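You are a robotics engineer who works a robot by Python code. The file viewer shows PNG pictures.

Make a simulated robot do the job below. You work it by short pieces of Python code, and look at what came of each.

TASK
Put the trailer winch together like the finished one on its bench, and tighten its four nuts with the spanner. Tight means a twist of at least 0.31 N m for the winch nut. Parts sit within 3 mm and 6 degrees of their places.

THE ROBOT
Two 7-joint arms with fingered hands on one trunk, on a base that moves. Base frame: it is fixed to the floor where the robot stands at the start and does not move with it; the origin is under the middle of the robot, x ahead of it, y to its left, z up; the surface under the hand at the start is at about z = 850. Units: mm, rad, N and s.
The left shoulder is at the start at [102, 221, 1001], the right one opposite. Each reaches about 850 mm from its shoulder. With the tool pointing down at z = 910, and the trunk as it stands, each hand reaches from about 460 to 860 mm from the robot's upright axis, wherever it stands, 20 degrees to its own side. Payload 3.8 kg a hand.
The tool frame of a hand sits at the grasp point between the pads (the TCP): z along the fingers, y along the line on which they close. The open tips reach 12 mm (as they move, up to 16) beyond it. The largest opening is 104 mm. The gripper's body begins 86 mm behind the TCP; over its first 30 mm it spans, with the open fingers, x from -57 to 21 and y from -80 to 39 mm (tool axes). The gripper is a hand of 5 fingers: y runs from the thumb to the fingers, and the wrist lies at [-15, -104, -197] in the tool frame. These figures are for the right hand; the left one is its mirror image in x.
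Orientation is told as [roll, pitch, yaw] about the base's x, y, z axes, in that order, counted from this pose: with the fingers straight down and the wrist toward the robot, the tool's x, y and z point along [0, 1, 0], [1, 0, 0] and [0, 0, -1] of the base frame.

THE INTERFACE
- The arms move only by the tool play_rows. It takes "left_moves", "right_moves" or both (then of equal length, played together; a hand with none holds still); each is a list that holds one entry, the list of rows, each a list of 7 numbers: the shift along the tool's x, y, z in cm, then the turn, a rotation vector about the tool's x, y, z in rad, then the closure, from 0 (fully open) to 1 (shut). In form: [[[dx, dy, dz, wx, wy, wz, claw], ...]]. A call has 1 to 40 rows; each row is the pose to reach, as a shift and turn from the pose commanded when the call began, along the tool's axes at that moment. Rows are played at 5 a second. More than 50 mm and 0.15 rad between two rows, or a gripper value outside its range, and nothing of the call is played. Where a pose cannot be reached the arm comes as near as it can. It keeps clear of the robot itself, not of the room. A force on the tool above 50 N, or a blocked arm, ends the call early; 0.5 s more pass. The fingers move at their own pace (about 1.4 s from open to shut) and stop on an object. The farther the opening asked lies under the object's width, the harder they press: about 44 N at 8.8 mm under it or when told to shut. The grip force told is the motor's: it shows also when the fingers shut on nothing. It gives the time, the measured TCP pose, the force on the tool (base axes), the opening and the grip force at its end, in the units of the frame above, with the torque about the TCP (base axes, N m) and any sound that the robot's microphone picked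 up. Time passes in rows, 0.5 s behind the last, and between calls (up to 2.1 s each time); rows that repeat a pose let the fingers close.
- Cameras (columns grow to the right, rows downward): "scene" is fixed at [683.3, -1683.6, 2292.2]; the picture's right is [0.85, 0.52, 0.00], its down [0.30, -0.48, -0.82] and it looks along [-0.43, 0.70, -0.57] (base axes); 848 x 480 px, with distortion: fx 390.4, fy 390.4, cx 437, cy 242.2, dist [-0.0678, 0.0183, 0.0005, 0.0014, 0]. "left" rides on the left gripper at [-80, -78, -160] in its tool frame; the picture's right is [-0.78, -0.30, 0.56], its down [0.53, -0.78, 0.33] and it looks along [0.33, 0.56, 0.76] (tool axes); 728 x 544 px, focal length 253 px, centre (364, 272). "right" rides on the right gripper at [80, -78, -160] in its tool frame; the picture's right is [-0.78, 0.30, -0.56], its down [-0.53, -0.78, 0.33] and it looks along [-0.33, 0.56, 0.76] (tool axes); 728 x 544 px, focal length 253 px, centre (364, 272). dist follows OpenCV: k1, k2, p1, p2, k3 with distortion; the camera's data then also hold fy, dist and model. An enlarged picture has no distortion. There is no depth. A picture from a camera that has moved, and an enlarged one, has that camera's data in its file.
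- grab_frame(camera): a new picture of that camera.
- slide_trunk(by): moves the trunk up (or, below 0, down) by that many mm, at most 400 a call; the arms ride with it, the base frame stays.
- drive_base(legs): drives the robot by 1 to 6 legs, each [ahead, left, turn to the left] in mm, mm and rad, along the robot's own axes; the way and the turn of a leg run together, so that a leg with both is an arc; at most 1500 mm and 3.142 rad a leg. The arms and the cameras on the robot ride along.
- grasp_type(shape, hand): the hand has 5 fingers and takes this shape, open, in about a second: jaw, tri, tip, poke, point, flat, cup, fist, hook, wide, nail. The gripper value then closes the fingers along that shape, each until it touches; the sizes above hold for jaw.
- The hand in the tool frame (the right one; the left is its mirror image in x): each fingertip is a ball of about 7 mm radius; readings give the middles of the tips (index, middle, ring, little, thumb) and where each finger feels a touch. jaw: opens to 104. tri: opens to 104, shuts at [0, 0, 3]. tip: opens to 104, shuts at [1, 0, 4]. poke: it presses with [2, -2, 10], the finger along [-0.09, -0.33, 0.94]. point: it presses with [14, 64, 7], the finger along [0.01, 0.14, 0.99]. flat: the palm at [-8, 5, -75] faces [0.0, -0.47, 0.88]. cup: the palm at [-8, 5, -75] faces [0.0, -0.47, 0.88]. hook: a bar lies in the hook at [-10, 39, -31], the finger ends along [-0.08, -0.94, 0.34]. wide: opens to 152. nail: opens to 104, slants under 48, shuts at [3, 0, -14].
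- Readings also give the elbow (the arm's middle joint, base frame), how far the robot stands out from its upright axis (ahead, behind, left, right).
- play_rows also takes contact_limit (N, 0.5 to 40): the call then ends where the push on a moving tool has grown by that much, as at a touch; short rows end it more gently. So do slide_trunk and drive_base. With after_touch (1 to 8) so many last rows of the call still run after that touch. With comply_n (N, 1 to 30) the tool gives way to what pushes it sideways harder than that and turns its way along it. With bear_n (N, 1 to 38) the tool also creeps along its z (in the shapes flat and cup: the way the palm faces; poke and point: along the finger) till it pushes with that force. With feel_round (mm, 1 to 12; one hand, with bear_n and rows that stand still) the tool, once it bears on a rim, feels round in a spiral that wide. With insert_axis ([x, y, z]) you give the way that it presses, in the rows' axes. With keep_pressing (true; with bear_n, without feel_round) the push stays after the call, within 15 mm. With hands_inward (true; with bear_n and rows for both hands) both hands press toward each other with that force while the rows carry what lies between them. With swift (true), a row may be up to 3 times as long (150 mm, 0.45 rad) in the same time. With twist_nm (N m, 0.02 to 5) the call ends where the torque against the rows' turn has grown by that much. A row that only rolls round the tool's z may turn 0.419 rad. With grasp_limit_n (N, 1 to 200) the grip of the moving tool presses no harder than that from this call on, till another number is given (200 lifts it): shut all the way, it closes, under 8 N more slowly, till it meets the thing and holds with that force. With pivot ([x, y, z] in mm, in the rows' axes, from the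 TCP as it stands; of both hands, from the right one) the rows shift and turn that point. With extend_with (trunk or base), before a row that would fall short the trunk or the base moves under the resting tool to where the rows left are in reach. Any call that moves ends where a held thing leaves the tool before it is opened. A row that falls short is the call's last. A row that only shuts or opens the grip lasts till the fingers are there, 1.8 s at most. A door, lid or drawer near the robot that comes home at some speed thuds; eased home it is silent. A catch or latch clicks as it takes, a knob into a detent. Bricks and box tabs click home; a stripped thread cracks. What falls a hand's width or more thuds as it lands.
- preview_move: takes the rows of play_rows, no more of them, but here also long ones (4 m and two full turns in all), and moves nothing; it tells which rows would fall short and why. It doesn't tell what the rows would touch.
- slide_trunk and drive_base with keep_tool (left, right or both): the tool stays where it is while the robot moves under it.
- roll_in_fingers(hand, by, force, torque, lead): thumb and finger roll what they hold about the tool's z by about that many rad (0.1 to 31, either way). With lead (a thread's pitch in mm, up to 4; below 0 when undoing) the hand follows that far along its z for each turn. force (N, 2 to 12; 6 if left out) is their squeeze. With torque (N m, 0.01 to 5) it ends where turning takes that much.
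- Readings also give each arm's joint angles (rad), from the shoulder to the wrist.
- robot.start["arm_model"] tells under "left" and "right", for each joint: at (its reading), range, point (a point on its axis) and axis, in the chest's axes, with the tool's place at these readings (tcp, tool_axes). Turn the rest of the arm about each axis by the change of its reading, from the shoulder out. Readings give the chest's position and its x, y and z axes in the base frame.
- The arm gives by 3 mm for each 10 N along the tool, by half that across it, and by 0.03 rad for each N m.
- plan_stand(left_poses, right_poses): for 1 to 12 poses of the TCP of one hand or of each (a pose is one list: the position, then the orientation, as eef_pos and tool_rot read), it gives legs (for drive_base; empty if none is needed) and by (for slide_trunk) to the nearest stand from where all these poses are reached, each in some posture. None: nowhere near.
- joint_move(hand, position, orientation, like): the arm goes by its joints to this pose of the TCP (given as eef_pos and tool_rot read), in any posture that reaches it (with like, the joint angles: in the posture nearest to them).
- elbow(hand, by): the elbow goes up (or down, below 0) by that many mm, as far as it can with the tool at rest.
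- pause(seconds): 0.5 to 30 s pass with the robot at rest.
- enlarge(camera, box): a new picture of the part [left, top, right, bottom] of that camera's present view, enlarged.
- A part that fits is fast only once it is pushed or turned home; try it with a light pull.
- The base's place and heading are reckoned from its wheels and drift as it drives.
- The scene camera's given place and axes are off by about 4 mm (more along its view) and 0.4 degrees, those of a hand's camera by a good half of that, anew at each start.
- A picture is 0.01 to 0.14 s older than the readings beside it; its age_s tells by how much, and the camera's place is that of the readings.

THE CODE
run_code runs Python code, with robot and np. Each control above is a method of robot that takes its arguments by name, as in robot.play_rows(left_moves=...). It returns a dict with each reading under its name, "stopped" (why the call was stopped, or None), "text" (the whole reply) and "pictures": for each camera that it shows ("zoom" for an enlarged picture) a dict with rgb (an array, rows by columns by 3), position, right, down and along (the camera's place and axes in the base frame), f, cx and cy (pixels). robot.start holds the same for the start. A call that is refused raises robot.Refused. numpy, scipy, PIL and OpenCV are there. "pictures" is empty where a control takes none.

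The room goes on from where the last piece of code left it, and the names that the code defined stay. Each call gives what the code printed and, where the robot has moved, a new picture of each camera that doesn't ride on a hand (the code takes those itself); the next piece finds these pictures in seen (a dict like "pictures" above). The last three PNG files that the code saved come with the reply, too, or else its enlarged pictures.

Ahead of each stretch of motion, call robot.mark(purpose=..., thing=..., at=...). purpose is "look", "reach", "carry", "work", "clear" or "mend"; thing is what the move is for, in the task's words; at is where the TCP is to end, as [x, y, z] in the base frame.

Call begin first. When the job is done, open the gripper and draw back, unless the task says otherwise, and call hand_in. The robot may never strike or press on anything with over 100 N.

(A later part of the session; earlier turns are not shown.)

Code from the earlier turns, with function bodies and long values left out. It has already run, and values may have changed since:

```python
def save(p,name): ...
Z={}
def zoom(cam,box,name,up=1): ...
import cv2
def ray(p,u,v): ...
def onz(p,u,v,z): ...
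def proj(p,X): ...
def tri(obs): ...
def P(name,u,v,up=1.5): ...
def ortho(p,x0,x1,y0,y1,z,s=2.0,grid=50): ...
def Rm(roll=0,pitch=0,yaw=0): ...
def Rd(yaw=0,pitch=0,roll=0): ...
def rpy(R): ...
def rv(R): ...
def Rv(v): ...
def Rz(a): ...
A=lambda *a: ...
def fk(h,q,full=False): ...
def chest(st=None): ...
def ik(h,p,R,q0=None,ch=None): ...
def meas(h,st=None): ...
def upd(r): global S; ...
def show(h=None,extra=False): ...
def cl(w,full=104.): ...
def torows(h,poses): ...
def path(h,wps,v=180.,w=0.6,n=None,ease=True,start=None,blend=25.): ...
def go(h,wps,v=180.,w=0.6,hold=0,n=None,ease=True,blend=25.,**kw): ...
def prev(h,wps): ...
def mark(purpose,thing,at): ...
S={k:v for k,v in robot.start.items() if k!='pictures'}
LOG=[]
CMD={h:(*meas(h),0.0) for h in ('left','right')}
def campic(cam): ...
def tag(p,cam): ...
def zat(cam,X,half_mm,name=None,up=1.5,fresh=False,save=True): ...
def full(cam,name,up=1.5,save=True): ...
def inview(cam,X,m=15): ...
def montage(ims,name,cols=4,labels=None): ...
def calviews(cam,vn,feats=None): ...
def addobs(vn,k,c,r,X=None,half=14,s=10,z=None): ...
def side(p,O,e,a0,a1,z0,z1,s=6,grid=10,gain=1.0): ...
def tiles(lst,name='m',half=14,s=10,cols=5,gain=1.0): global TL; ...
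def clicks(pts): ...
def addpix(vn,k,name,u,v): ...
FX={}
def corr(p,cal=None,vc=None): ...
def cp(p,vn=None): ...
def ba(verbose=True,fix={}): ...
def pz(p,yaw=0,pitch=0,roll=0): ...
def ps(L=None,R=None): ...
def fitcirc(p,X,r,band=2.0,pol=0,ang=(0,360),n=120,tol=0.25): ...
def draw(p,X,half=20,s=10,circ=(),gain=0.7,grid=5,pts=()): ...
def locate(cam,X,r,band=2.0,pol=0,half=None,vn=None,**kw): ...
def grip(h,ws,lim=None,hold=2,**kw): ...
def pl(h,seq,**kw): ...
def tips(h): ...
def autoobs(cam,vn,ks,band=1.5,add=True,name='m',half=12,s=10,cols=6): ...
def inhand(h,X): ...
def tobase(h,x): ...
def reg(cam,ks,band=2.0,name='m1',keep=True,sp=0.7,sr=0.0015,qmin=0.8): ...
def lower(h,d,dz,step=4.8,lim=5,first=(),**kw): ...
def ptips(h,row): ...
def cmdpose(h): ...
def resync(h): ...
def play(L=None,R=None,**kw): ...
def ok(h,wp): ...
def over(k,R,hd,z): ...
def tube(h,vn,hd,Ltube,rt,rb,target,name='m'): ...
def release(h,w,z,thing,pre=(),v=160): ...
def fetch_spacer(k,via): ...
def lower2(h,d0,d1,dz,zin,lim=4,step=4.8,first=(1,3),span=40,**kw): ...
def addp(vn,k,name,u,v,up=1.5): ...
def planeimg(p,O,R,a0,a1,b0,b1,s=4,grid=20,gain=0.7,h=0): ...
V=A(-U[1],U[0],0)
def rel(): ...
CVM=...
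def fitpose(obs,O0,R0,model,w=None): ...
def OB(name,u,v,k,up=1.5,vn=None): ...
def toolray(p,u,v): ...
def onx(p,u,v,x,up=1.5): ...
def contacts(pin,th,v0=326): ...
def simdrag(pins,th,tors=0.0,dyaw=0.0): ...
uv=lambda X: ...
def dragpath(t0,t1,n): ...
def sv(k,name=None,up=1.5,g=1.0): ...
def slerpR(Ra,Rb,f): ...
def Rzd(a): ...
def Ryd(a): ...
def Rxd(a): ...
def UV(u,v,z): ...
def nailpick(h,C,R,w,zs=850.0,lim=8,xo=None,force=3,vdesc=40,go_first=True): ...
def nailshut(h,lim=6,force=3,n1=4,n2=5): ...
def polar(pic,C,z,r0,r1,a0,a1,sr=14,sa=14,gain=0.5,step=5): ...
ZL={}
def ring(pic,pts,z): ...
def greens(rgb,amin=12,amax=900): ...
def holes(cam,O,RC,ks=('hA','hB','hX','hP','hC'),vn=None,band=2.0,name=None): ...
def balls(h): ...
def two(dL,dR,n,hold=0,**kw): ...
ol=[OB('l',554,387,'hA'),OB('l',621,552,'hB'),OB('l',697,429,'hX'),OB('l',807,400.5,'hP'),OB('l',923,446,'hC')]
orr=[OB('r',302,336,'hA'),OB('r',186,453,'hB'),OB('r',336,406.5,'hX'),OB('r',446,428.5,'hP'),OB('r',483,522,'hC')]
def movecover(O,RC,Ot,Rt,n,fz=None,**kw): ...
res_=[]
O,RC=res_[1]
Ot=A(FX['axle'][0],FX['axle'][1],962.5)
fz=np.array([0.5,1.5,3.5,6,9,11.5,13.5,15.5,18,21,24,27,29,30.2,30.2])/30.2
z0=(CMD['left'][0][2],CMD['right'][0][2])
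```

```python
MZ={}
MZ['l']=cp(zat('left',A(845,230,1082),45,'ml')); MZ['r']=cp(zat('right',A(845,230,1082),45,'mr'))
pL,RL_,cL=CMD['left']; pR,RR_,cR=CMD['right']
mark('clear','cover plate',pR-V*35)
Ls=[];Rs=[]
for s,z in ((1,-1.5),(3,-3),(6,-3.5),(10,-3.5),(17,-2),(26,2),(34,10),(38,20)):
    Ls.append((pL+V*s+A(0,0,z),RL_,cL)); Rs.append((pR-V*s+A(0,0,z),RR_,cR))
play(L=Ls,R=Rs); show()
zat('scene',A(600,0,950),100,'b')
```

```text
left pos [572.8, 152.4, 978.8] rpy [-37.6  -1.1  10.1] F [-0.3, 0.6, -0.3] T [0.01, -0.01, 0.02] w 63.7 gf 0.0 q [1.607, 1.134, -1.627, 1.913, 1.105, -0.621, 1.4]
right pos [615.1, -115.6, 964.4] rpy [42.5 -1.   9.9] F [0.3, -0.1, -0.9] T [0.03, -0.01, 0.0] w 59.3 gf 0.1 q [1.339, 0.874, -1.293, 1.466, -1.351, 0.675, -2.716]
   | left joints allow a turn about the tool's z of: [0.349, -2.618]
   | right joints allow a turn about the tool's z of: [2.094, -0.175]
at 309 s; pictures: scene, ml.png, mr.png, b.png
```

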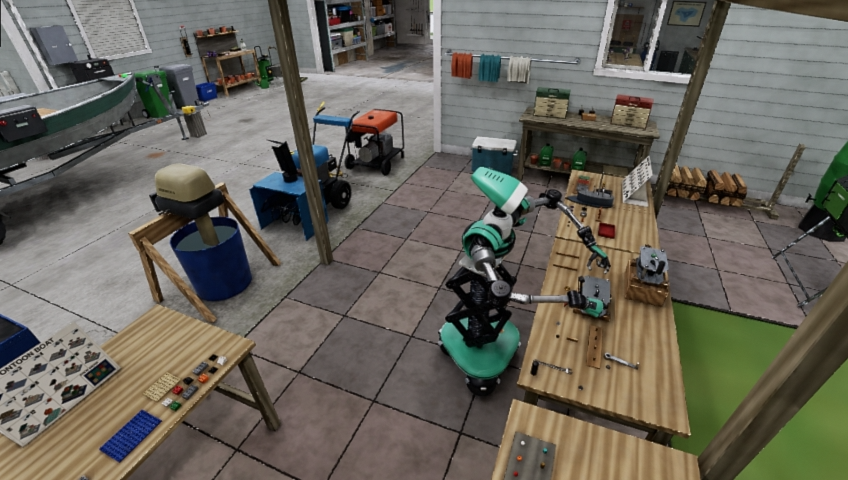

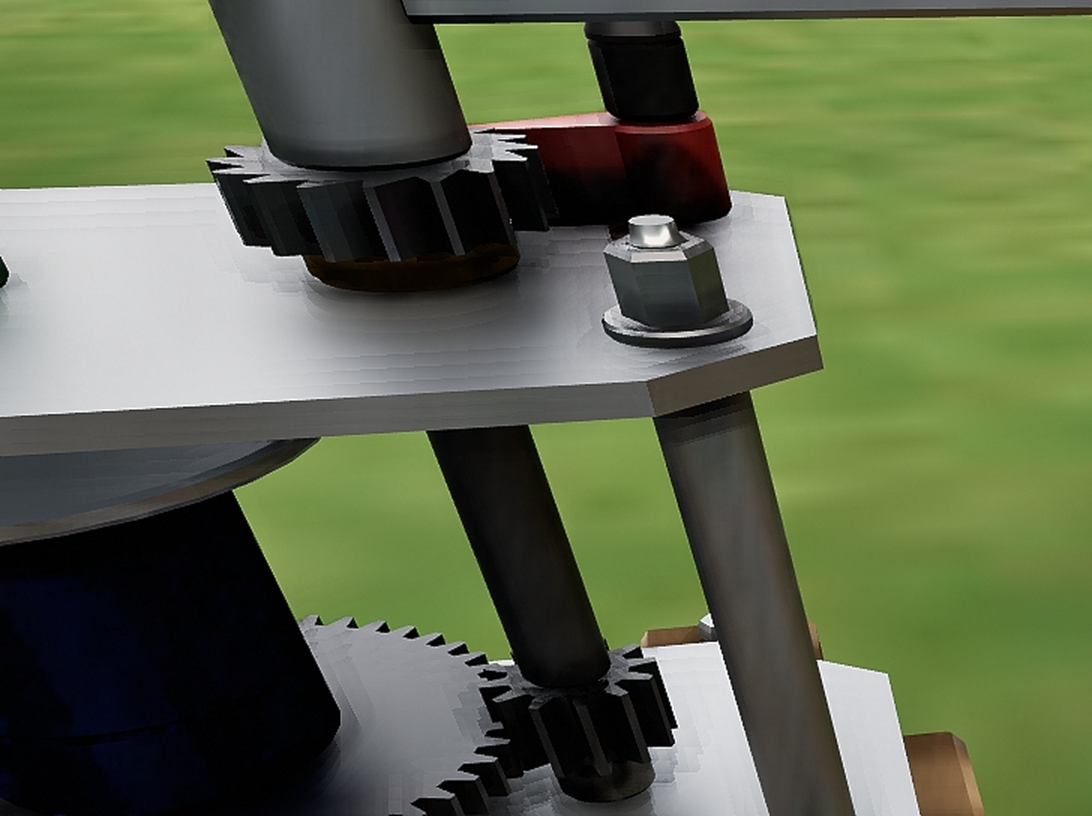

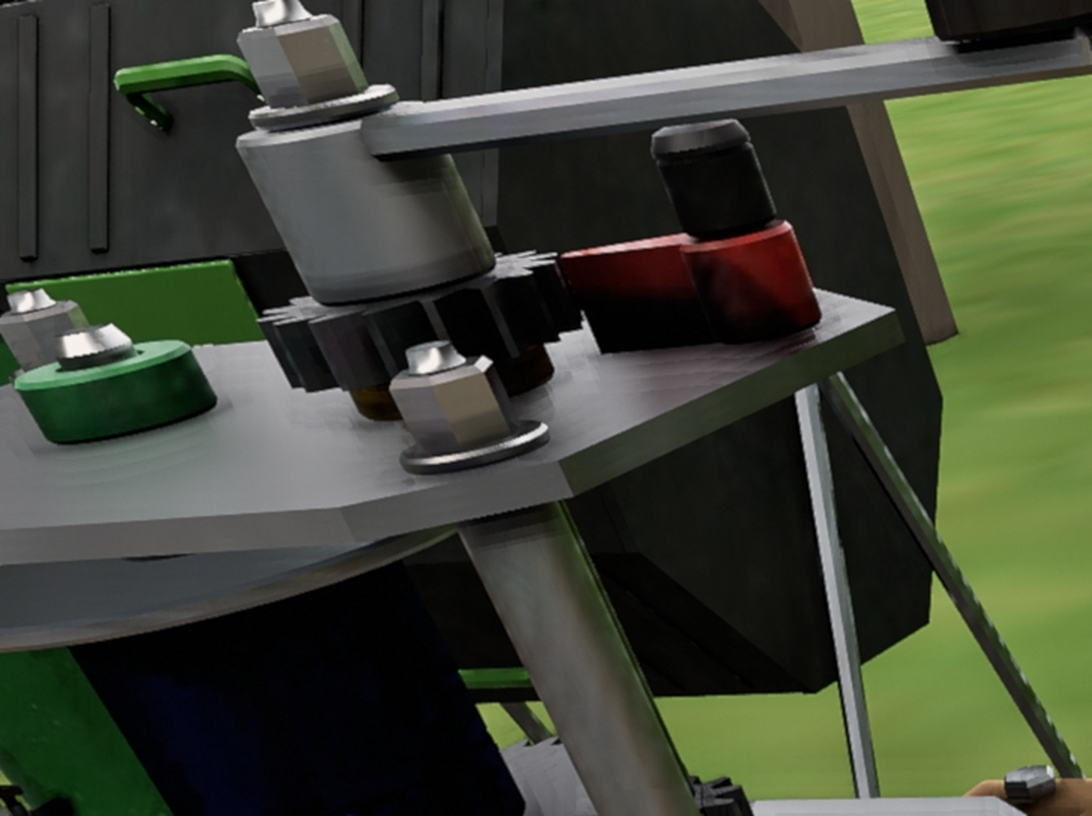

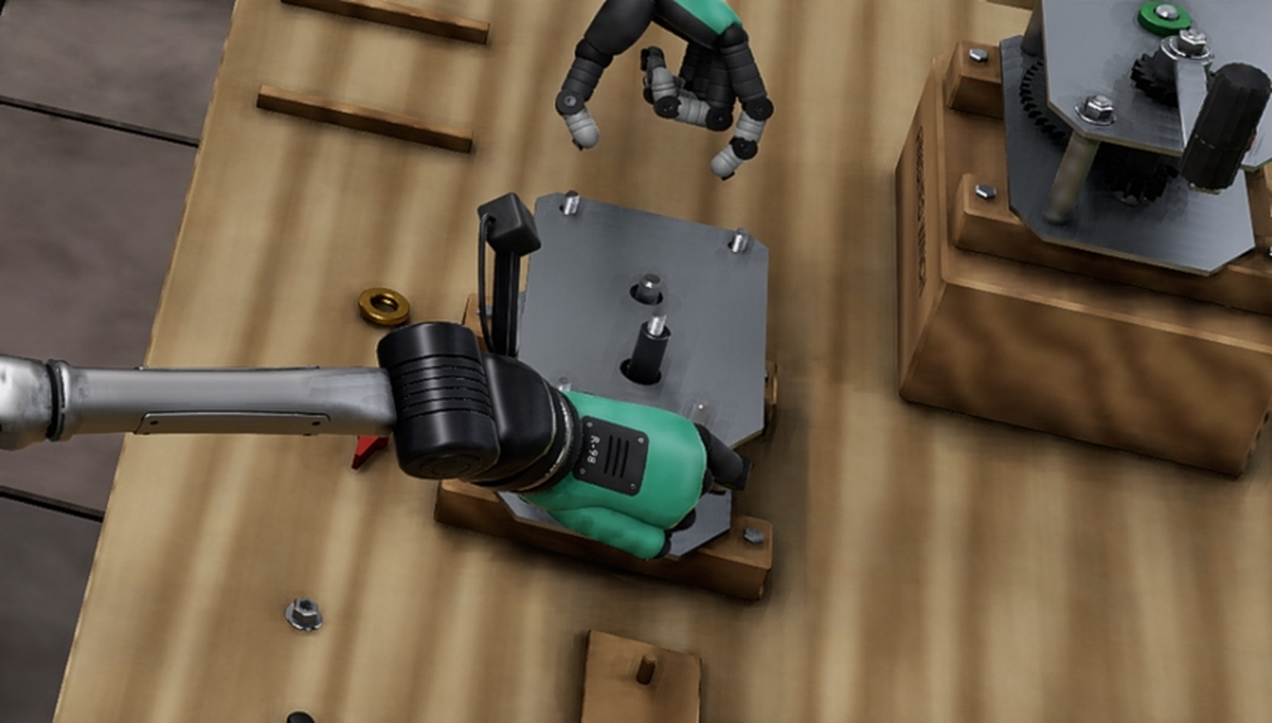

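```python
for r in LOG:
    for l in r['text'].split('\n'):
        if any(w in l.lower() for w in ('sound','thud','heard','click','microphone')): print(r['time'],l)
print([k for k in robot.start.keys()])
sv('rc',g=0.4); sv('l3',g=0.5); sv('s6',g=0.6)
```

```text
['stopped', 'text', 'time', 'left_eef_pos', 'left_tool_rot', 'left_wrist_force', 'left_wrist_torque', 'left_gripper_width', 'left_gripper_force', 'left_shape', 'left_fingertips', 'left_joint angles', 'left_elbow', 'right_eef_pos', 'right_tool_rot', 'right_wrist_force', 'right_wrist_torque', 'right_gripper_width', 'right_gripper_force', 'right_shape', 'right_fingertips', 'right_joint angles', 'right_elbow', 'trunk travel left (down, up)', 'robot x, y, heading', 'stands out', 'chest position', 'chest axes', 'pictures', 'arm_model']
at 309 s; pictures: rc.png, l3.png, s6.png
```

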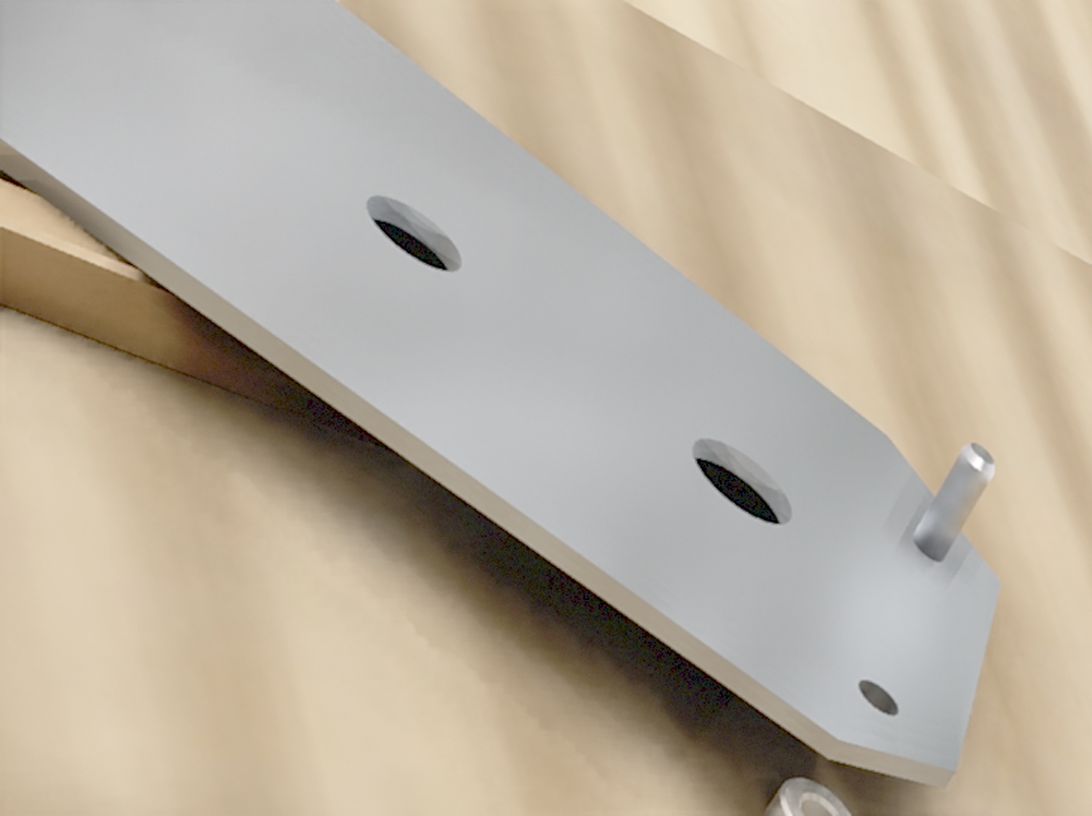

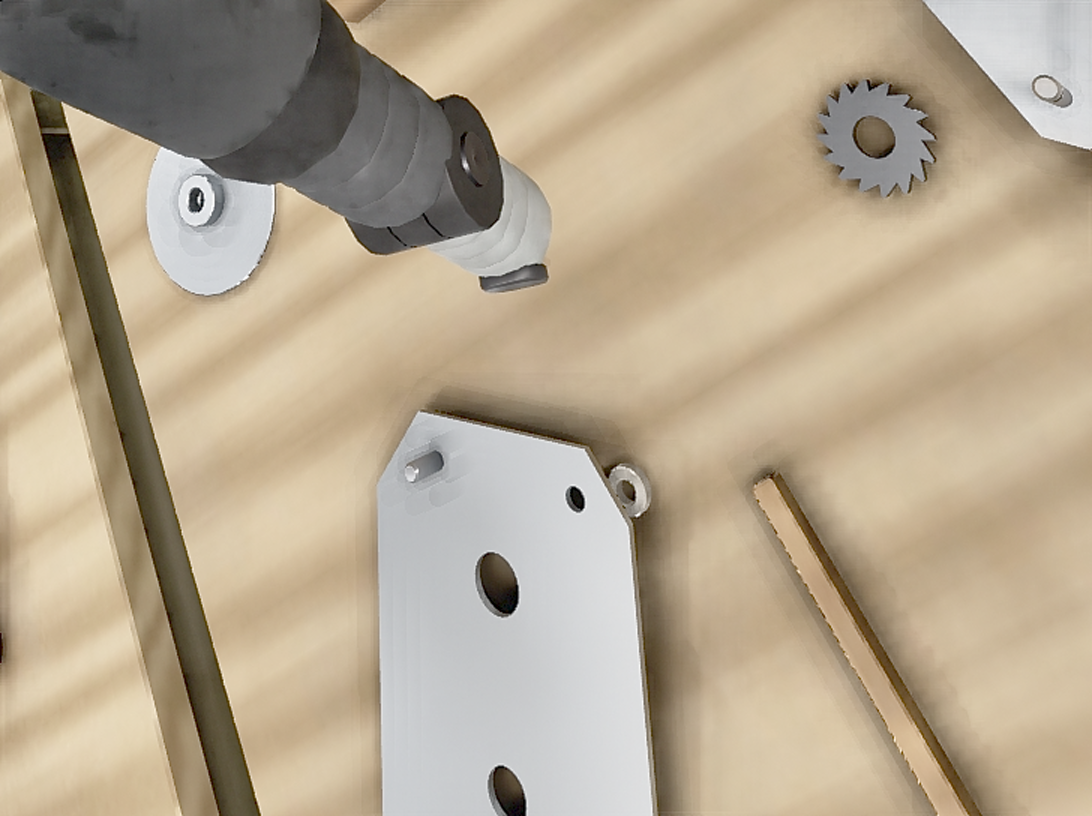

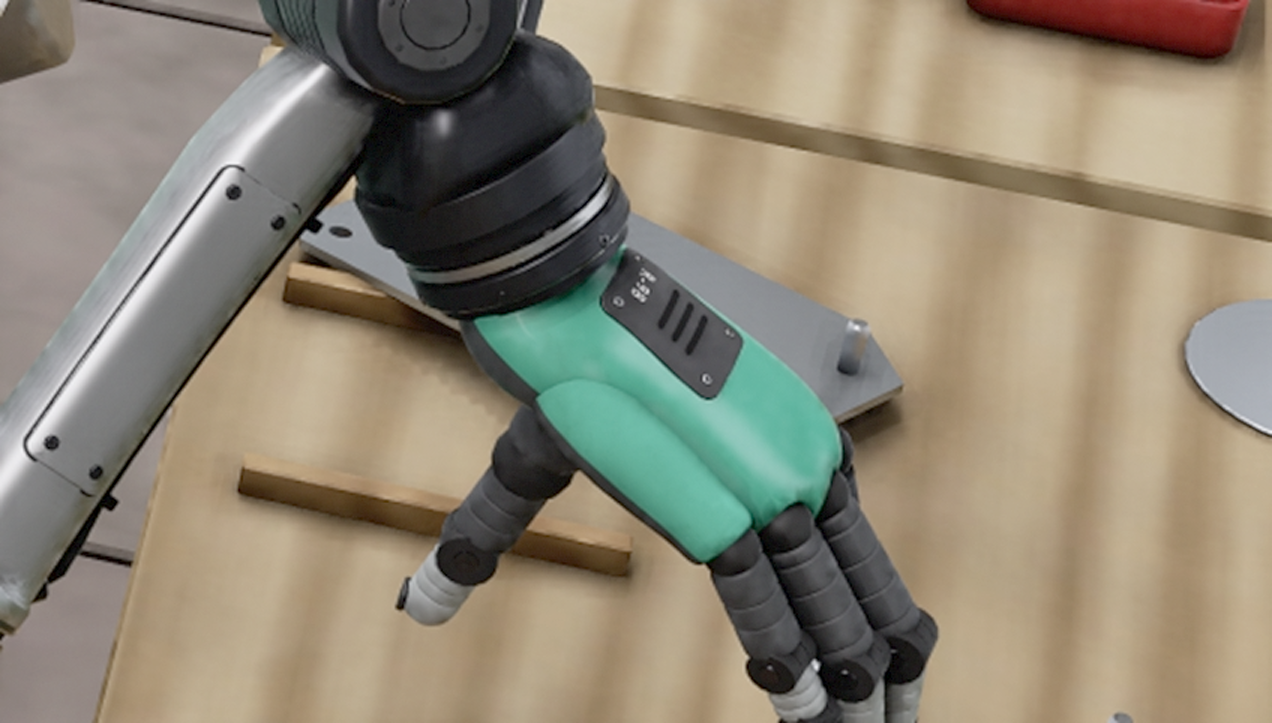

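```python
print({k:v.round(1) for k,v in FX.items()})
def campos(h,p,R): return p+R@A(80 if h=='right' else -80,-78,-160)
for yaw,pit,T in ((60,-35,A(400,-35,872)),(45,-35,A(410,-60,872)),(30,-35,A(420,-90,872)),(20,-40,A(430,-110,872)),(45,-25,A(390,-60,868))):
    R=Rd(yaw,pit); c=campos('right',T,R)
    t=prev('right',[(A(520,-150,985),Rd(20,-10,20),cl(40)),(T,R,cl(30)),(A(360,-63,870),Rd(50),cl(25)),(A(360,-63,844),Rd(50),cl(25))])
    print(yaw,pit,uv(c).round(0),c[2].round(0),t.split('\n')[0][:300])
print(prev('left',[(A(500,140,985),Rd(0,0,-25),cl(50)),(A(452,79,890),Rd(-15,0,-12),cl(42)),(A(452,79,842),Rd(-15,0,-12),cl(42))]).split('\n')[0])
pr=cp(Z['r'])
for u,v in ((474,255),(474,232),(900,248),(420,331)): print(uv(onz(pr,u/1.5,v/1.5,852)).round(0))
```

```text
{'axle': array([597.6,  39.2, 976.9]), 'bolt1': array([666.8, 102. , 886.9]), 'bolt2': array([511.1,  74.7, 886.8]), 'bolt3': array([536.1, -68.3, 887.5]), 'bolt4': array([691.9, -41. , 887.1]), 'brass': array([451.2,  79.5, 861.3]), 'cap': array([ 510.4, -290.5,  864.8]), 'coverpin': array([497.2, 417.2, 892.2]), 'crankhub': array([ 745.8, -298.6,  873.3]), 'crankpin': array([ 872.4, -289. ,  886.1]), 'cv_c0': array([495.8, 453.6, 867.7]), 'cv_c1': array([517.9, 416.9, 871.3]), 'cv_c2': array([484.2, 336. , 880.3]), 'cv_c3': array([455.7, 328.4, 880.3]), 'cv_hC': array([469.2, 348.7, 878.5]), 'cv_hP': array([449. , 401.9, 872.2]), 'cv_hX': array([383.3, 428.6, 868. ]), 'disc': array([652.5, 529.2, 866.1]), 'drum': array([370.3,  24.7, 898. ]), 'gear': array([742.6,  46.1, 870.9]), 'grip': array([ 483.2, -548.5,  922.7]), 'm_A': array([ 846.6,  392.2, 1076.1]), 'm_B': array([ 753.3,  375.8, 1076. ]), 'm_C': array([ 790. ,  205.1, 1076.1]), 'm_axle': array([ 812.4,  320.8, 1075.3]), 'm_cap': array([ 859.3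,  216. , 1088.7]), 'm_pin': array([ 824.4,  250.9, 1108. ]), 'nut0': array([358.9, -62.7, 863.1]), 'nut1': array([ 486.2, -202.8,  862.9]), 'nut3': array([ 761.4, -350.4,  863.6]), 'pawl': array([479. , -38.5, 865.1]), 'pin': array([ 609.9,  -30.9, 1008.8]), 'pinion': array([ 799.4, -161.5,  954.1]), 'ratchet': array([551.7, 167. , 860.7]), 'spacer1': array([ 662.5, -157.9,  932.2]), 'spacer2': array([ 672.8, -217. ,  932.3]), 'spacer3': array([ 683.3, -276.3,  932.3]), 'studA': array([633.7, 111.5, 976.7]), 'studB': array([539. ,  95. , 976.8]), 'studC': array([575.3, -76.8, 976.5])}
60 -35 [ 227. -172.] 958.0 every row is in reach
45 -35 [ 220. -154.] 958.0 every row is in reach
30 -35 [ 224. -140.] 958.0 every row is in reach
20 -40 [ 230. -132.] 944.0 right hand would fall short: row 2, 3 (row 2: joint 5, 7 at its end (1 is at the shoulder); short by 26.0 mm and 0.105 rad; another posture of the arm reaches the last pose; with extend_with the robot looks for a place from which the rows are in reach)
45 -25 [ 214. -141.] 980.0 every row is in reach
every row is in reach
[936.  28.]
[997.  55.]
[1005. -478.]
[776.  26.]
at 309 s; pictures: scene
```

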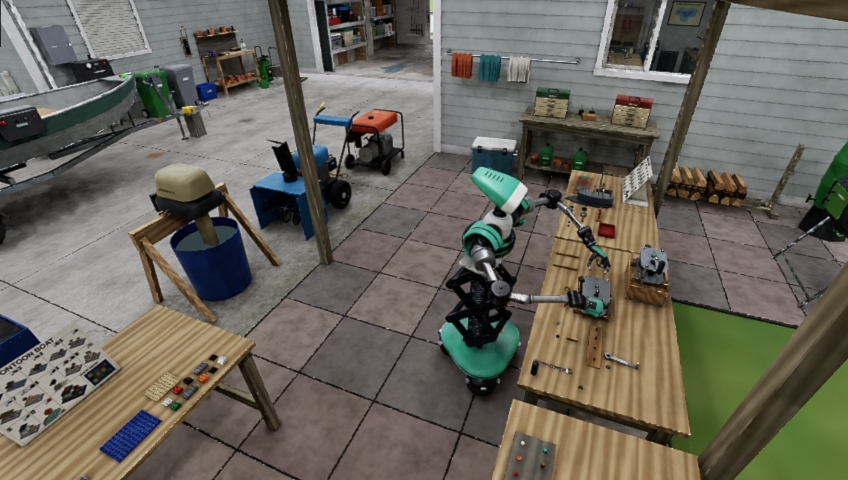

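```python
RB=Rd(-15,0,-12)
wl=[(A(505,140,985),Rd(0,0,-25),cl(52)),(A(451.2,79.5,0)-RB@A(-2.3,0,-12)*A(1,1,0)+A(0,0,872),RB,cl(41))]
wr=[(A(530,-150,985),Rd(20,-10,22),cl(42)),(A(420,-90,872),Rd(28,-35),cl(26))]
mark('look','green bush',wr[-1][0])
if ok('left',wl) and ok('right',wr):
    Ls=list(path('left',wl,n=16)); Rs=list(path('right',wr,n=16))
    play(L=Ls+[Ls[-1]],R=Rs+[Rs[-1]]); show(); tips('left')
full('right','r'); zat('right',UV(560,-88,862),70,'d'); sv('d',g=0.45)
```

```text
NOT OK: right hand would fall short: row 2 (row 2: joint 5 at its end (1 is at the shoulder); short by 81.0 mm and 0.279 rad; another posture of the arm reaches the last pose; with extend_with the robot looks for a place from which the rows are in reach)
at 309 s; pictures: scene, r.png, d.png
```

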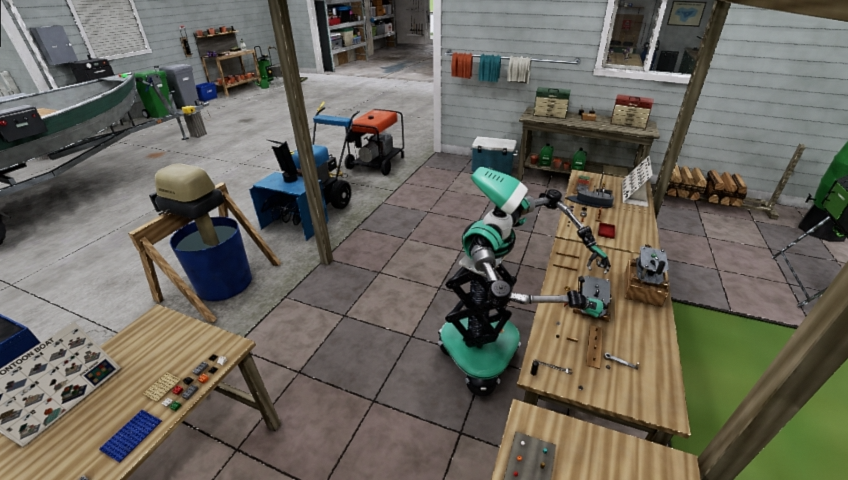

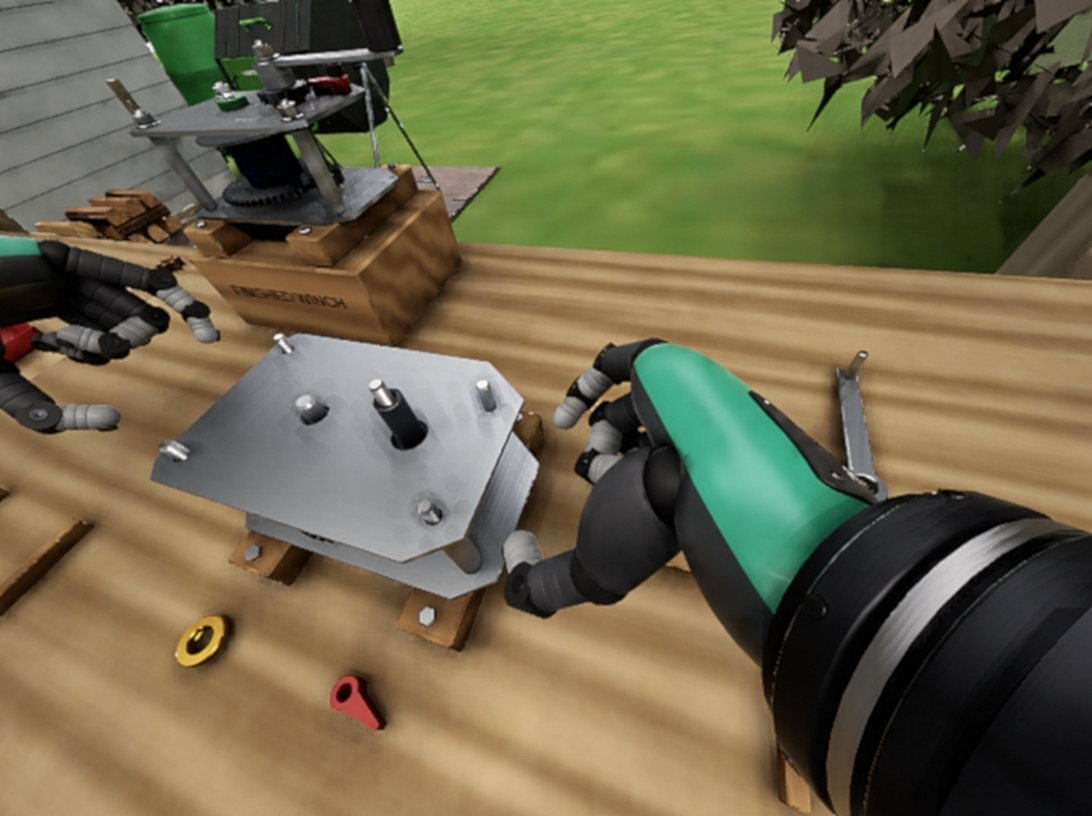

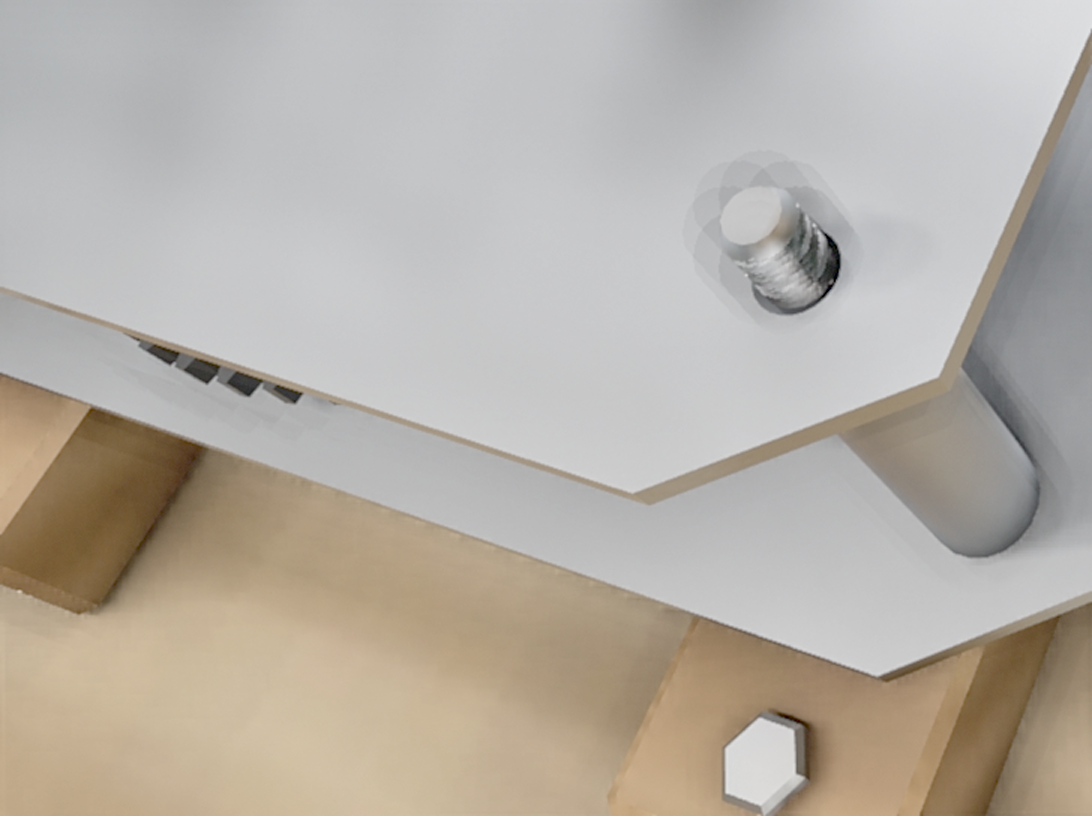

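```python
fin=A(451.2,79.5,0)-RB@A(-2.3,0,-12)*A(1,1,0)+A(0,0,872)
for yaw,pit,T in ((15,-45,A(425,50,874)),(10,-40,A(420,45,874)),(5,-40,A(415,35,874)),(10,-35,A(410,40,874)),(0,-40,A(415,25,874))):
    R=Rd(yaw,pit); c=campos('left',T,R)
    t=prev('left',[(A(490,135,975),Rd(10,-15,-20),cl(52)),(T,R,cl(41)),(fin,RB,cl(41)),(fin-A(0,0,30),RB,cl(41))])
    print(yaw,pit,uv(c).round(0),c[2].round(0),uv(T).round(0),t.split('\n')[0][:300])
print(prev('right',[(A(540,-170,975),Rd(10,0,22),cl(42)),(A(486,-203,875),Rd(10),cl(26)),(A(486,-203,843),Rd(10),cl(26))]).split('\n')[0])
print(robot.start['arm_model']['right'])
```

```text
15 -45 [246. -64.] 935.0 [427. -25.] every row is in reach
10 -40 [244. -52.] 951.0 [421. -29.] every row is in reach
5 -40 [235. -45.] 951.0 [415. -38.] every row is in reach
10 -35 [240. -55.] 966.0 [411. -32.] every row is in reach
0 -40 [234. -39.] 951.0 [413. -47.] every row is in reach
every row is in reach
{'at': [2.36387, 0.73705, -0.99763, 1.52978, -1.73905, 2.00975, -2.42548], 'range': [[-1.15192, 2.96706], [-0.40143, 2.56563], [-2.56563, 2.56563], [0.03491, 2.51327], [-2.86234, 2.86234], [-2.00713, 2.00713], [-3.00197, 3.00197]], 'point': [[39.5, -152.1, 0.2], [39.5, -221.1, 0.2], [85.0, -280.0, 46.4], [191.5, -398.9, 177.5], [210.0, -357.2, 276.5], [216.9, -224.7, 455.8], [262.4, -224.7, 424.9]], 'axis': [[0.0, -1.0, 0.0], [0.7128, 0.0, -0.7013], [0.5193, -0.672, 0.5279], [-0.8545, -0.4016, 0.3294], [0.0307, 0.594, 0.8039], [-0.3681, 0.7545, -0.5434], [0.8282, 0.0003, -0.5605]], 'slides': [False, False, False, False, False, False, False], 'tcp': [379.6, -209.6, 303.0], 'tool_axes': [[-0.0002, 1.0, 0.0003], [0.946, 0.0001, 0.3241], [0.3241, 0.0003, -0.946]]}
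at 309 s; pictures: scene
```

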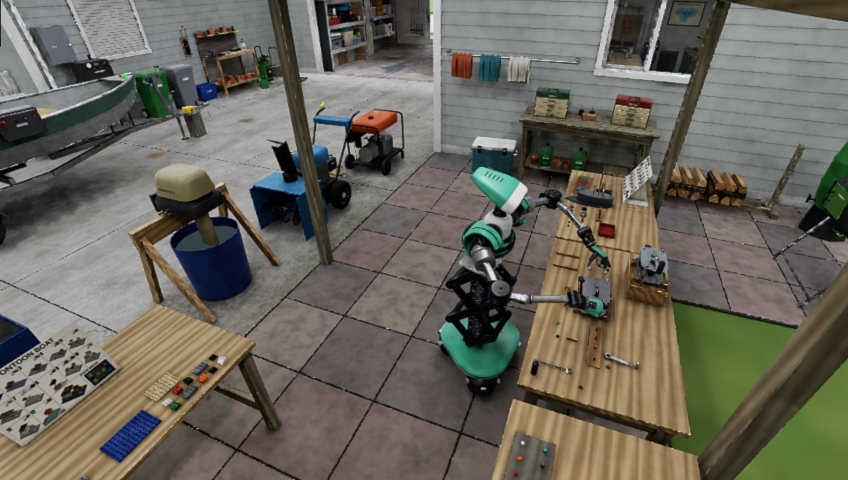

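```python
def hexfit(pic,C,af=13.0,band=1.5,show=None):
    # top face hexagon: returns centre, azimuth of a flat's normal (deg), across-flats
    g=cv2.cvtColor(np.asarray(pic['rgb']).astype(np.uint8),cv2.COLOR_RGB2GRAY).astype(np.float32); g=cv2.GaussianBlur(g,(0,0),0.8)
    def samp(X):
        q=proj(pic,X).astype(np.float32); return cv2.remap(g,q[...,0].reshape(1,-1),q[...,1].reshape(1,-1),cv2.INTER_LINEAR).reshape(X.shape[:-1])
    tt=np.linspace(-0.42,0.42,13)*af/np.sqrt(3)
    def score(x):
        a=np.radians(x[2])+np.arange(6)*np.pi/3; n=np.stack([np.cos(a),np.sin(a),0*a],-1); t=np.stack([-np.sin(a),np.cos(a),0*a],-1)
        B=A(x[0],x[1],C[2])+tt[None,:,None]*t[:,None,:]
        d=samp(B+(x[3]/2-0.2)*n[:,None,:])-samp(B+(x[3]/2+0.2)*n[:,None,:])
        return np.sqrt(np.abs(d.mean(1))).sum()
    best=[]
    for a in range(0,60,5):
        for dx in np.arange(-band,band+.01,0.5):
            for dy in np.arange(-band,band+.01,0.5):
                x=[C[0]+dx,C[1]+dy,a,af]; best.append((score(x),x))
    best.sort(key=lambda b:-b[0])
    from scipy.optimize import minimize
    out=[]
    for s,x in best[:5]:
        r=minimize(lambda y:-score([*y,af]),x[:3],method='Nelder-Mead',options=dict(initial_simplex=[x[:3],np.add(x[:3],[.3,0,0]),np.add(x[:3],[0,.3,0]),np.add(x[:3],[0,0,3])],xatol=.02,fatol=.01)); out.append((r.fun,r.x))
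    out.sort(key=lambda b:b[0]); x=out[0][1]
    return A(x[0],x[1],C[2]),x[2]%60,-out[0][0]
def drawhex(pic,C,a,af=13.0,half=14,s=14,gain=0.8):
    im=ortho(pic,C[0]-half,C[0]+half,C[1]-half,C[1]+half,C[2],s=s,grid=0); im=np.ascontiguousarray((255*(im/255.)**gain).astype(np.uint8))
    if a is not None:
        for k in range(6):
            b=np.radians(a+30+60*k); r=af/np.sqrt(3); cv2.circle(im,(int((half-r*np.sin(b))*s),int((half-r*np.cos(b))*s)),2,(255,0,0),-1)
    cv2.drawMarker(im,(int(half*s),int(half*s)),(0,255,0),cv2.MARKER_CROSS,8,1)
    return im
ims=[]
for k,C in (('nut1',FX['nut1']),('nut3',FX['nut3']),('nut4',A(686,-525,863))):
    Cc,a,s=hexfit(ZL[k],C,band=2.5); print(k,Cc.round(1),round(a,1),round(s,1)); ims.append(drawhex(ZL[k],Cc,a))
z=cp(Z['r6']); Cc,a,s=hexfit(z,FX['nut0']); print('nut0',Cc.round(1),round(a,1),round(s,1)); ims.append(drawhex(z,Cc,a))
montage(ims,'m1',cols=4)
Z['t']=ZL['nut1']; sv('t')
```

```text
nut1 [ 486.3 -202.7  862.9] 12.4 44.8
nut3 [ 759.7 -348.9  863.6] 16.0 28.8
nut4 [ 683. -523.  863.] 5.8 20.4
Traceback (most recent call last):
  File "code136", line 34, in <module>
    z=cp(Z['r6']); Cc,a,s=hexfit(z,FX['nut0']); print('nut0',Cc.round(1),round(a,1),round(s,1)); ims.append(drawhex(z,Cc,a))
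KeyError: 'cam'
at 309 s; pictures: none, as the robot has not moved
```

```python
z=cp(zat('right',FX['nut0'],18,'t0',save=False)) if False else None
z=Z['r6']; Cc,a,s=hexfit(z,FX['nut0'],band=2.5); print('nut0',Cc.round(1),round(a,1),round(s,1)); ims.append(drawhex(z,Cc,a))
montage(ims,'m1',cols=4)
Z['t']=ZL['nut1']; sv('t')
```

```text
nut0 [361.7 -64.1 863.1] 40.8 31.1
at 309 s; pictures: m1.png, t.png
```

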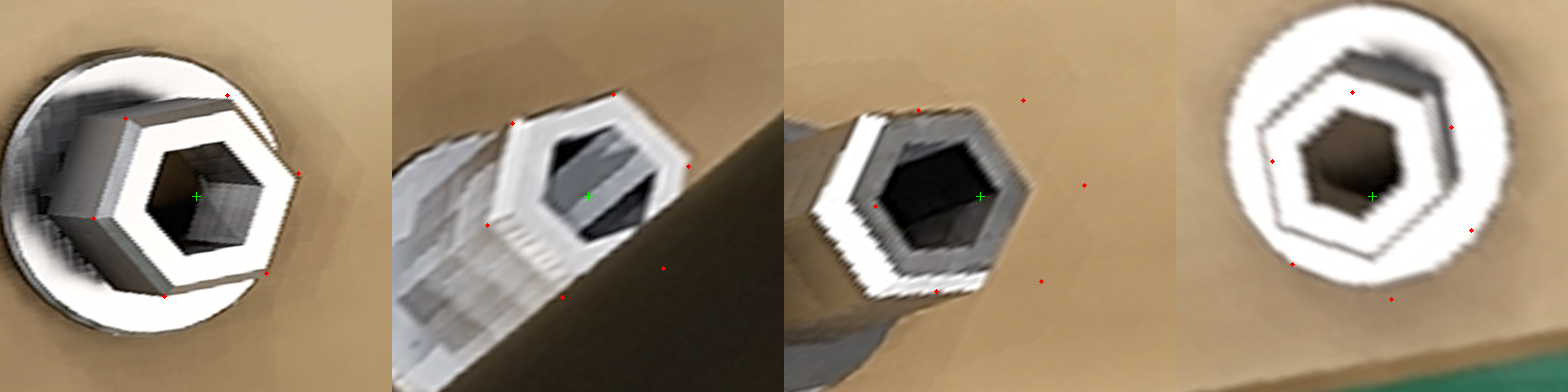

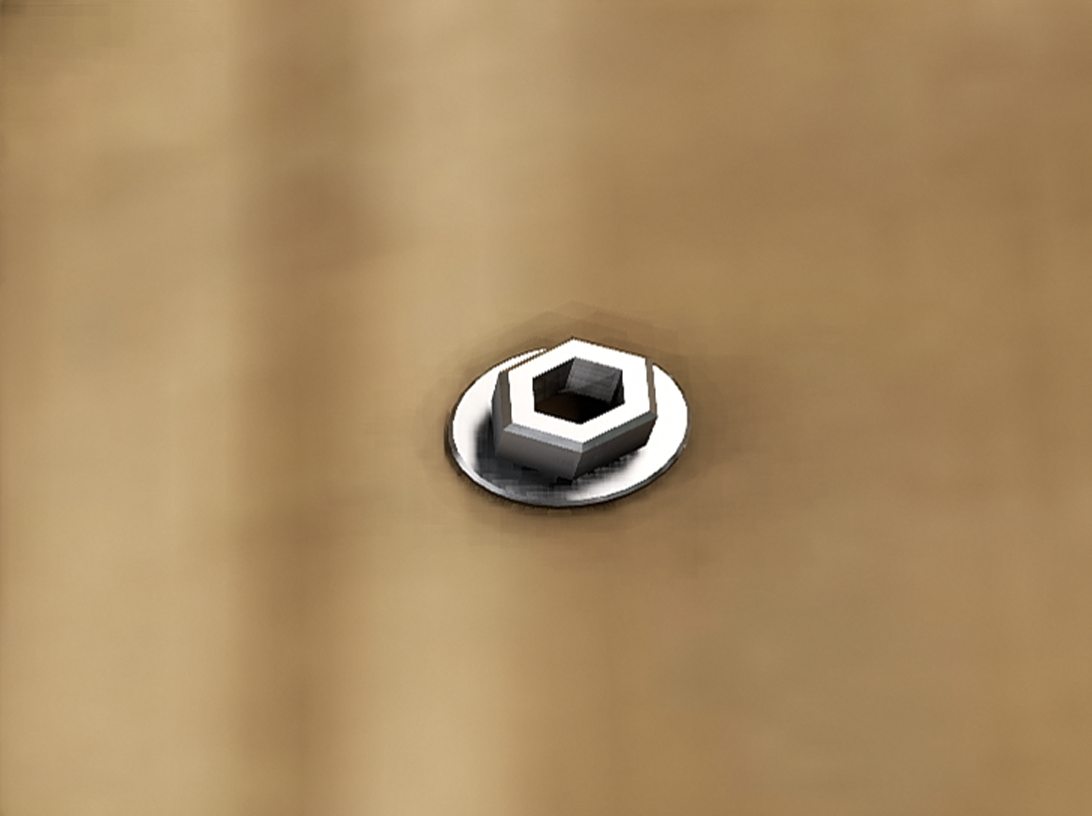

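```python
RN=Rd(12.4)
wl=[(A(490,135,980),Rd(10,-15,-20),cl(52)),(A(425,50,886),Rd(15,-45),cl(41))]
tn=A(486.3,-202.7,862)-RN@A(2.3,-0.3,0)
wr=[(A(540,-170,965),Rd(11,0,22),cl(38)),(tn,RN,cl(23))]
mark('look','green bush',wl[-1][0])
if ok('left',wl) and ok('right',wr):
    Ls=list(path('left',wl,n=15)); Rs=list(path('right',wr,n=15))
    play(L=Ls+[Ls[-1]],R=Rs+[Rs[-1]]); show(); tips('left'); tips('right')
    full('left','l'); zat('left',UV(570,-88,862),62,'d'); sv('d',g=0.45)
```

```text
left pos [426.3, 50.8, 887.1] rpy [  2.5 -43.   -5.6] F [-0.3, 0.7, -0.4] T [-0.02, 0.02, -0.02] w 41.8 gf 0.0 q [1.115, 0.742, -1.864, 2.304, -0.597, -1.604, 1.723]
right pos [485.1, -205.1, 861.1] rpy [-11.6   0.1  -2.4] F [0.4, -0.5, 0.1] T [0.03, 0.0, 0.05] w 22.5 gf 0.1 q [1.525, 1.004, -1.745, 2.101, -2.498, 1.316, -1.868]
   | left joints allow a turn about the tool's z of: [1.92, -1.92]
   | right joints allow a turn about the tool's z of: [5.236, -0.698]
left tips [[-1.2, 27.9, -14.2], [8.9, -3.7, -47.8], [24.8, -7.2, -55.1], [36.1, -7.7, -60.7], [-1.6, -28.1, -14.8]]
right tips [[3.0, 18.8, -13.2], [-9.4, -4.0, -47.2], [-24.9, -7.4, -55.2], [-36.2, -6.9, -61.2], [3.9, -19.3, -15.0]]
at 312 s; pictures: scene, l.png, d.png
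```

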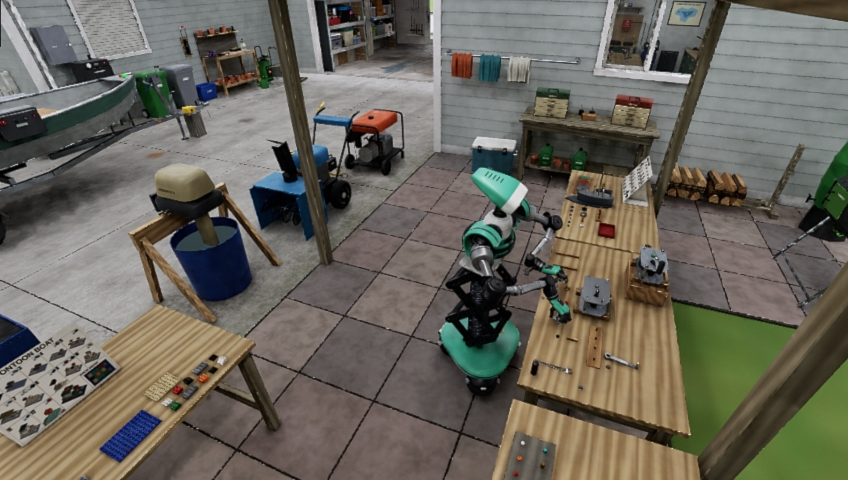

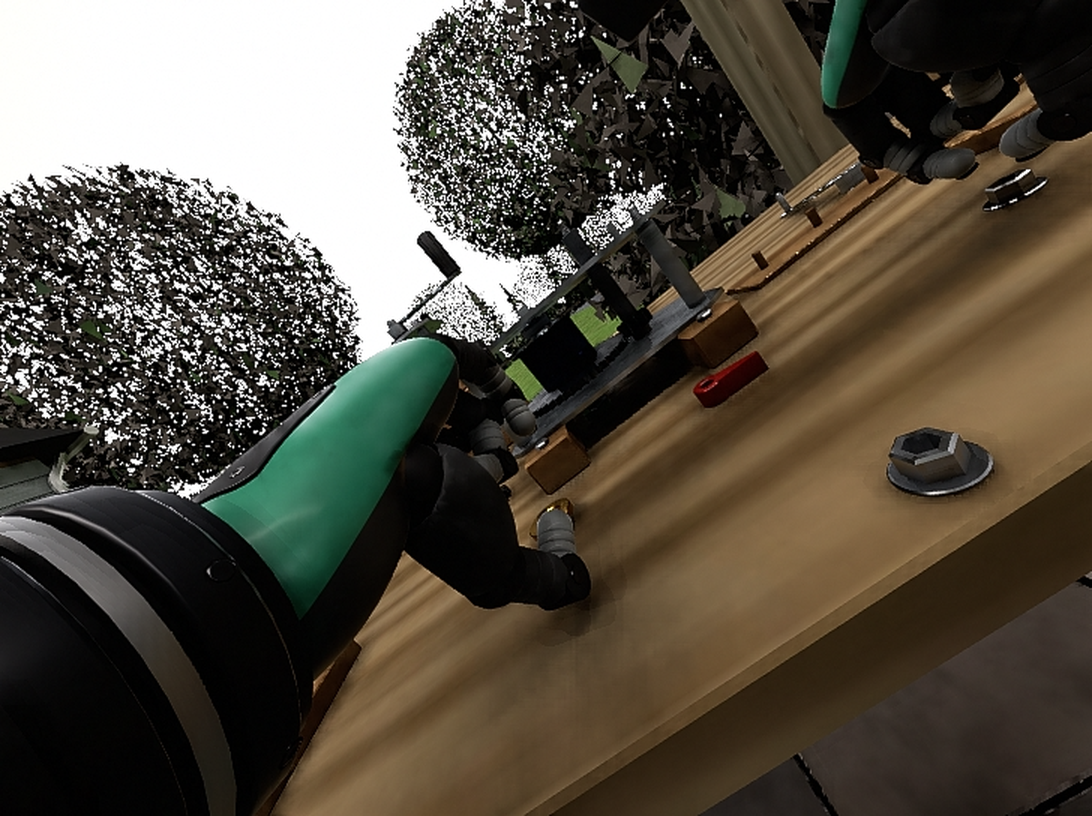

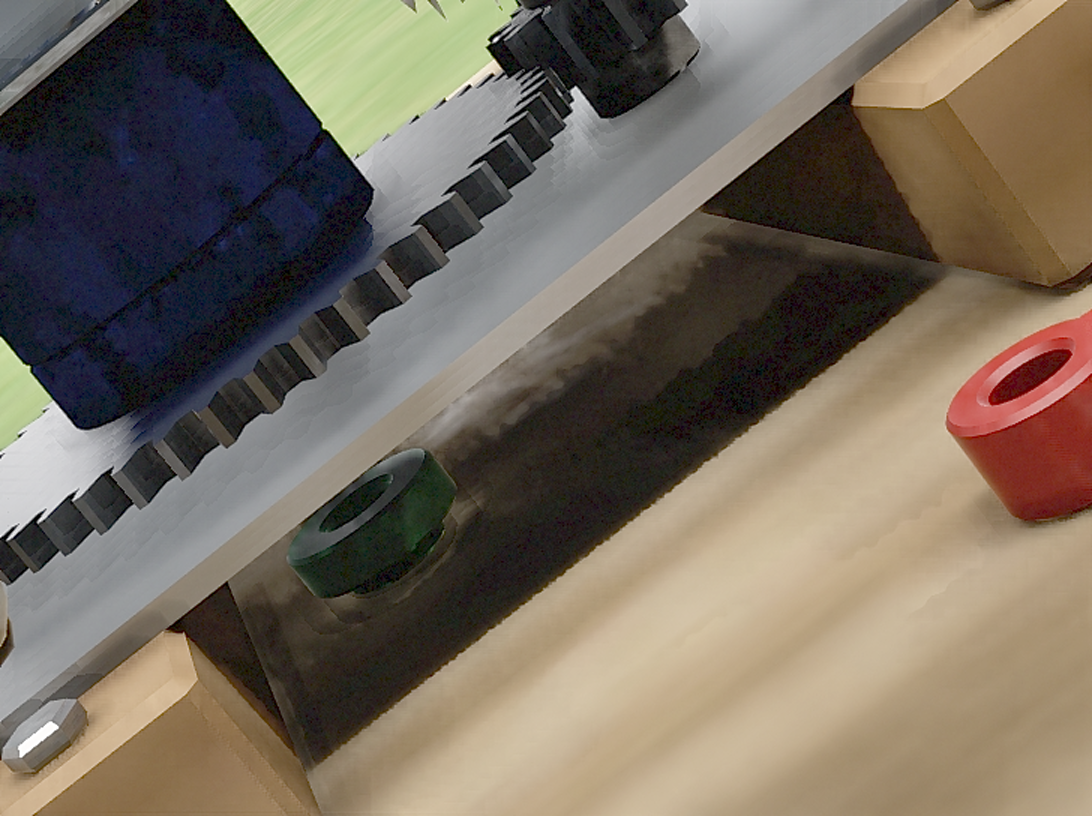

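```python
print(S['text'])
for h in ('left','right'):
    print(h,CMD[h][0].round(1),np.degrees(rpy(CMD[h][1])).round(1))
    p,R=cmdpose(h); print('  actual cmd',p.round(1),np.degrees(rpy(R)).round(1))
print(np.degrees(rpy(Rd(12.4))), np.degrees(rpy(Rs[-1][1])),np.degrees(rpy(Rs[0][1])))
```

```text
time: 312.3
left_eef_pos: [426.3, 50.8, 887.1]
left_tool_rot: [0.044, -0.75, -0.097]
left_wrist_force: [-0.3, 0.7, -0.4]
left_wrist_torque: [-0.02, 0.02, -0.02]
left_gripper_width: 41.8
left_gripper_force: 0.0
left_shape: nail
left_fingertips: [[-1.2, 27.9, -14.2], [8.9, -3.7, -47.8], [24.8, -7.2, -55.1], [36.1, -7.7, -60.7], [-1.6, -28.1, -14.8]]
left_joint angles: [1.115, 0.742, -1.864, 2.304, -0.597, -1.604, 1.723]
left_elbow: [233.4, 396.8, 1040.0]
right_eef_pos: [485.1, -205.1, 861.1]
right_tool_rot: [-0.203, 0.001, -0.042]
right_wrist_force: [0.4, -0.5, 0.1]
right_wrist_torque: [0.03, 0.0, 0.05]
right_gripper_width: 22.5
right_gripper_force: 0.1
right_shape: nail
right_fingertips: [[3.0, 18.8, -13.2], [-9.4, -4.0, -47.2], [-24.9, -7.4, -55.2], [-36.2, -6.9, -61.2], [3.9, -19.3, -15.0]]
right_joint angles: [1.525, 1.004, -1.745, 2.101, -2.498, 1.316, -1.868]
right_elbow: [221.5, -451.6, 1137.3]
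left joints allow a turn about the tool's z of: [1.92, -1.92]
right joints allow a turn about the tool's z of: [5.236, -0.698]
trunk travel left (down, up): [-249.0, 208.0]
robot x, y, heading: [4.2, 2.3, -0.001]
stands out: [547.0, 316.0, 454.0, 519.0]
chest position: [3.0, -0.2, 1177.2]
chest axes: [[0.9934, 0.0, -0.1149], [0.0, 1.0, 0.0], [0.1149, 0.0, 0.9934]]
left [425.  50. 886.] [  0. -45.  15.]
  actual cmd [425.5  50.4 886. ] [  0.1 -45.   15. ]
right [ 486.5 -205.   862.5] [ 0.   0.  12.4]
  actual cmd [ 486.3 -205.   862.7] [ 0.  -0.  12.4]
[ 0.   0.  12.4] [ 0.   0.  12.4] [ 52.593 -12.934  18.811]
at 312 s; pictures: scene
```

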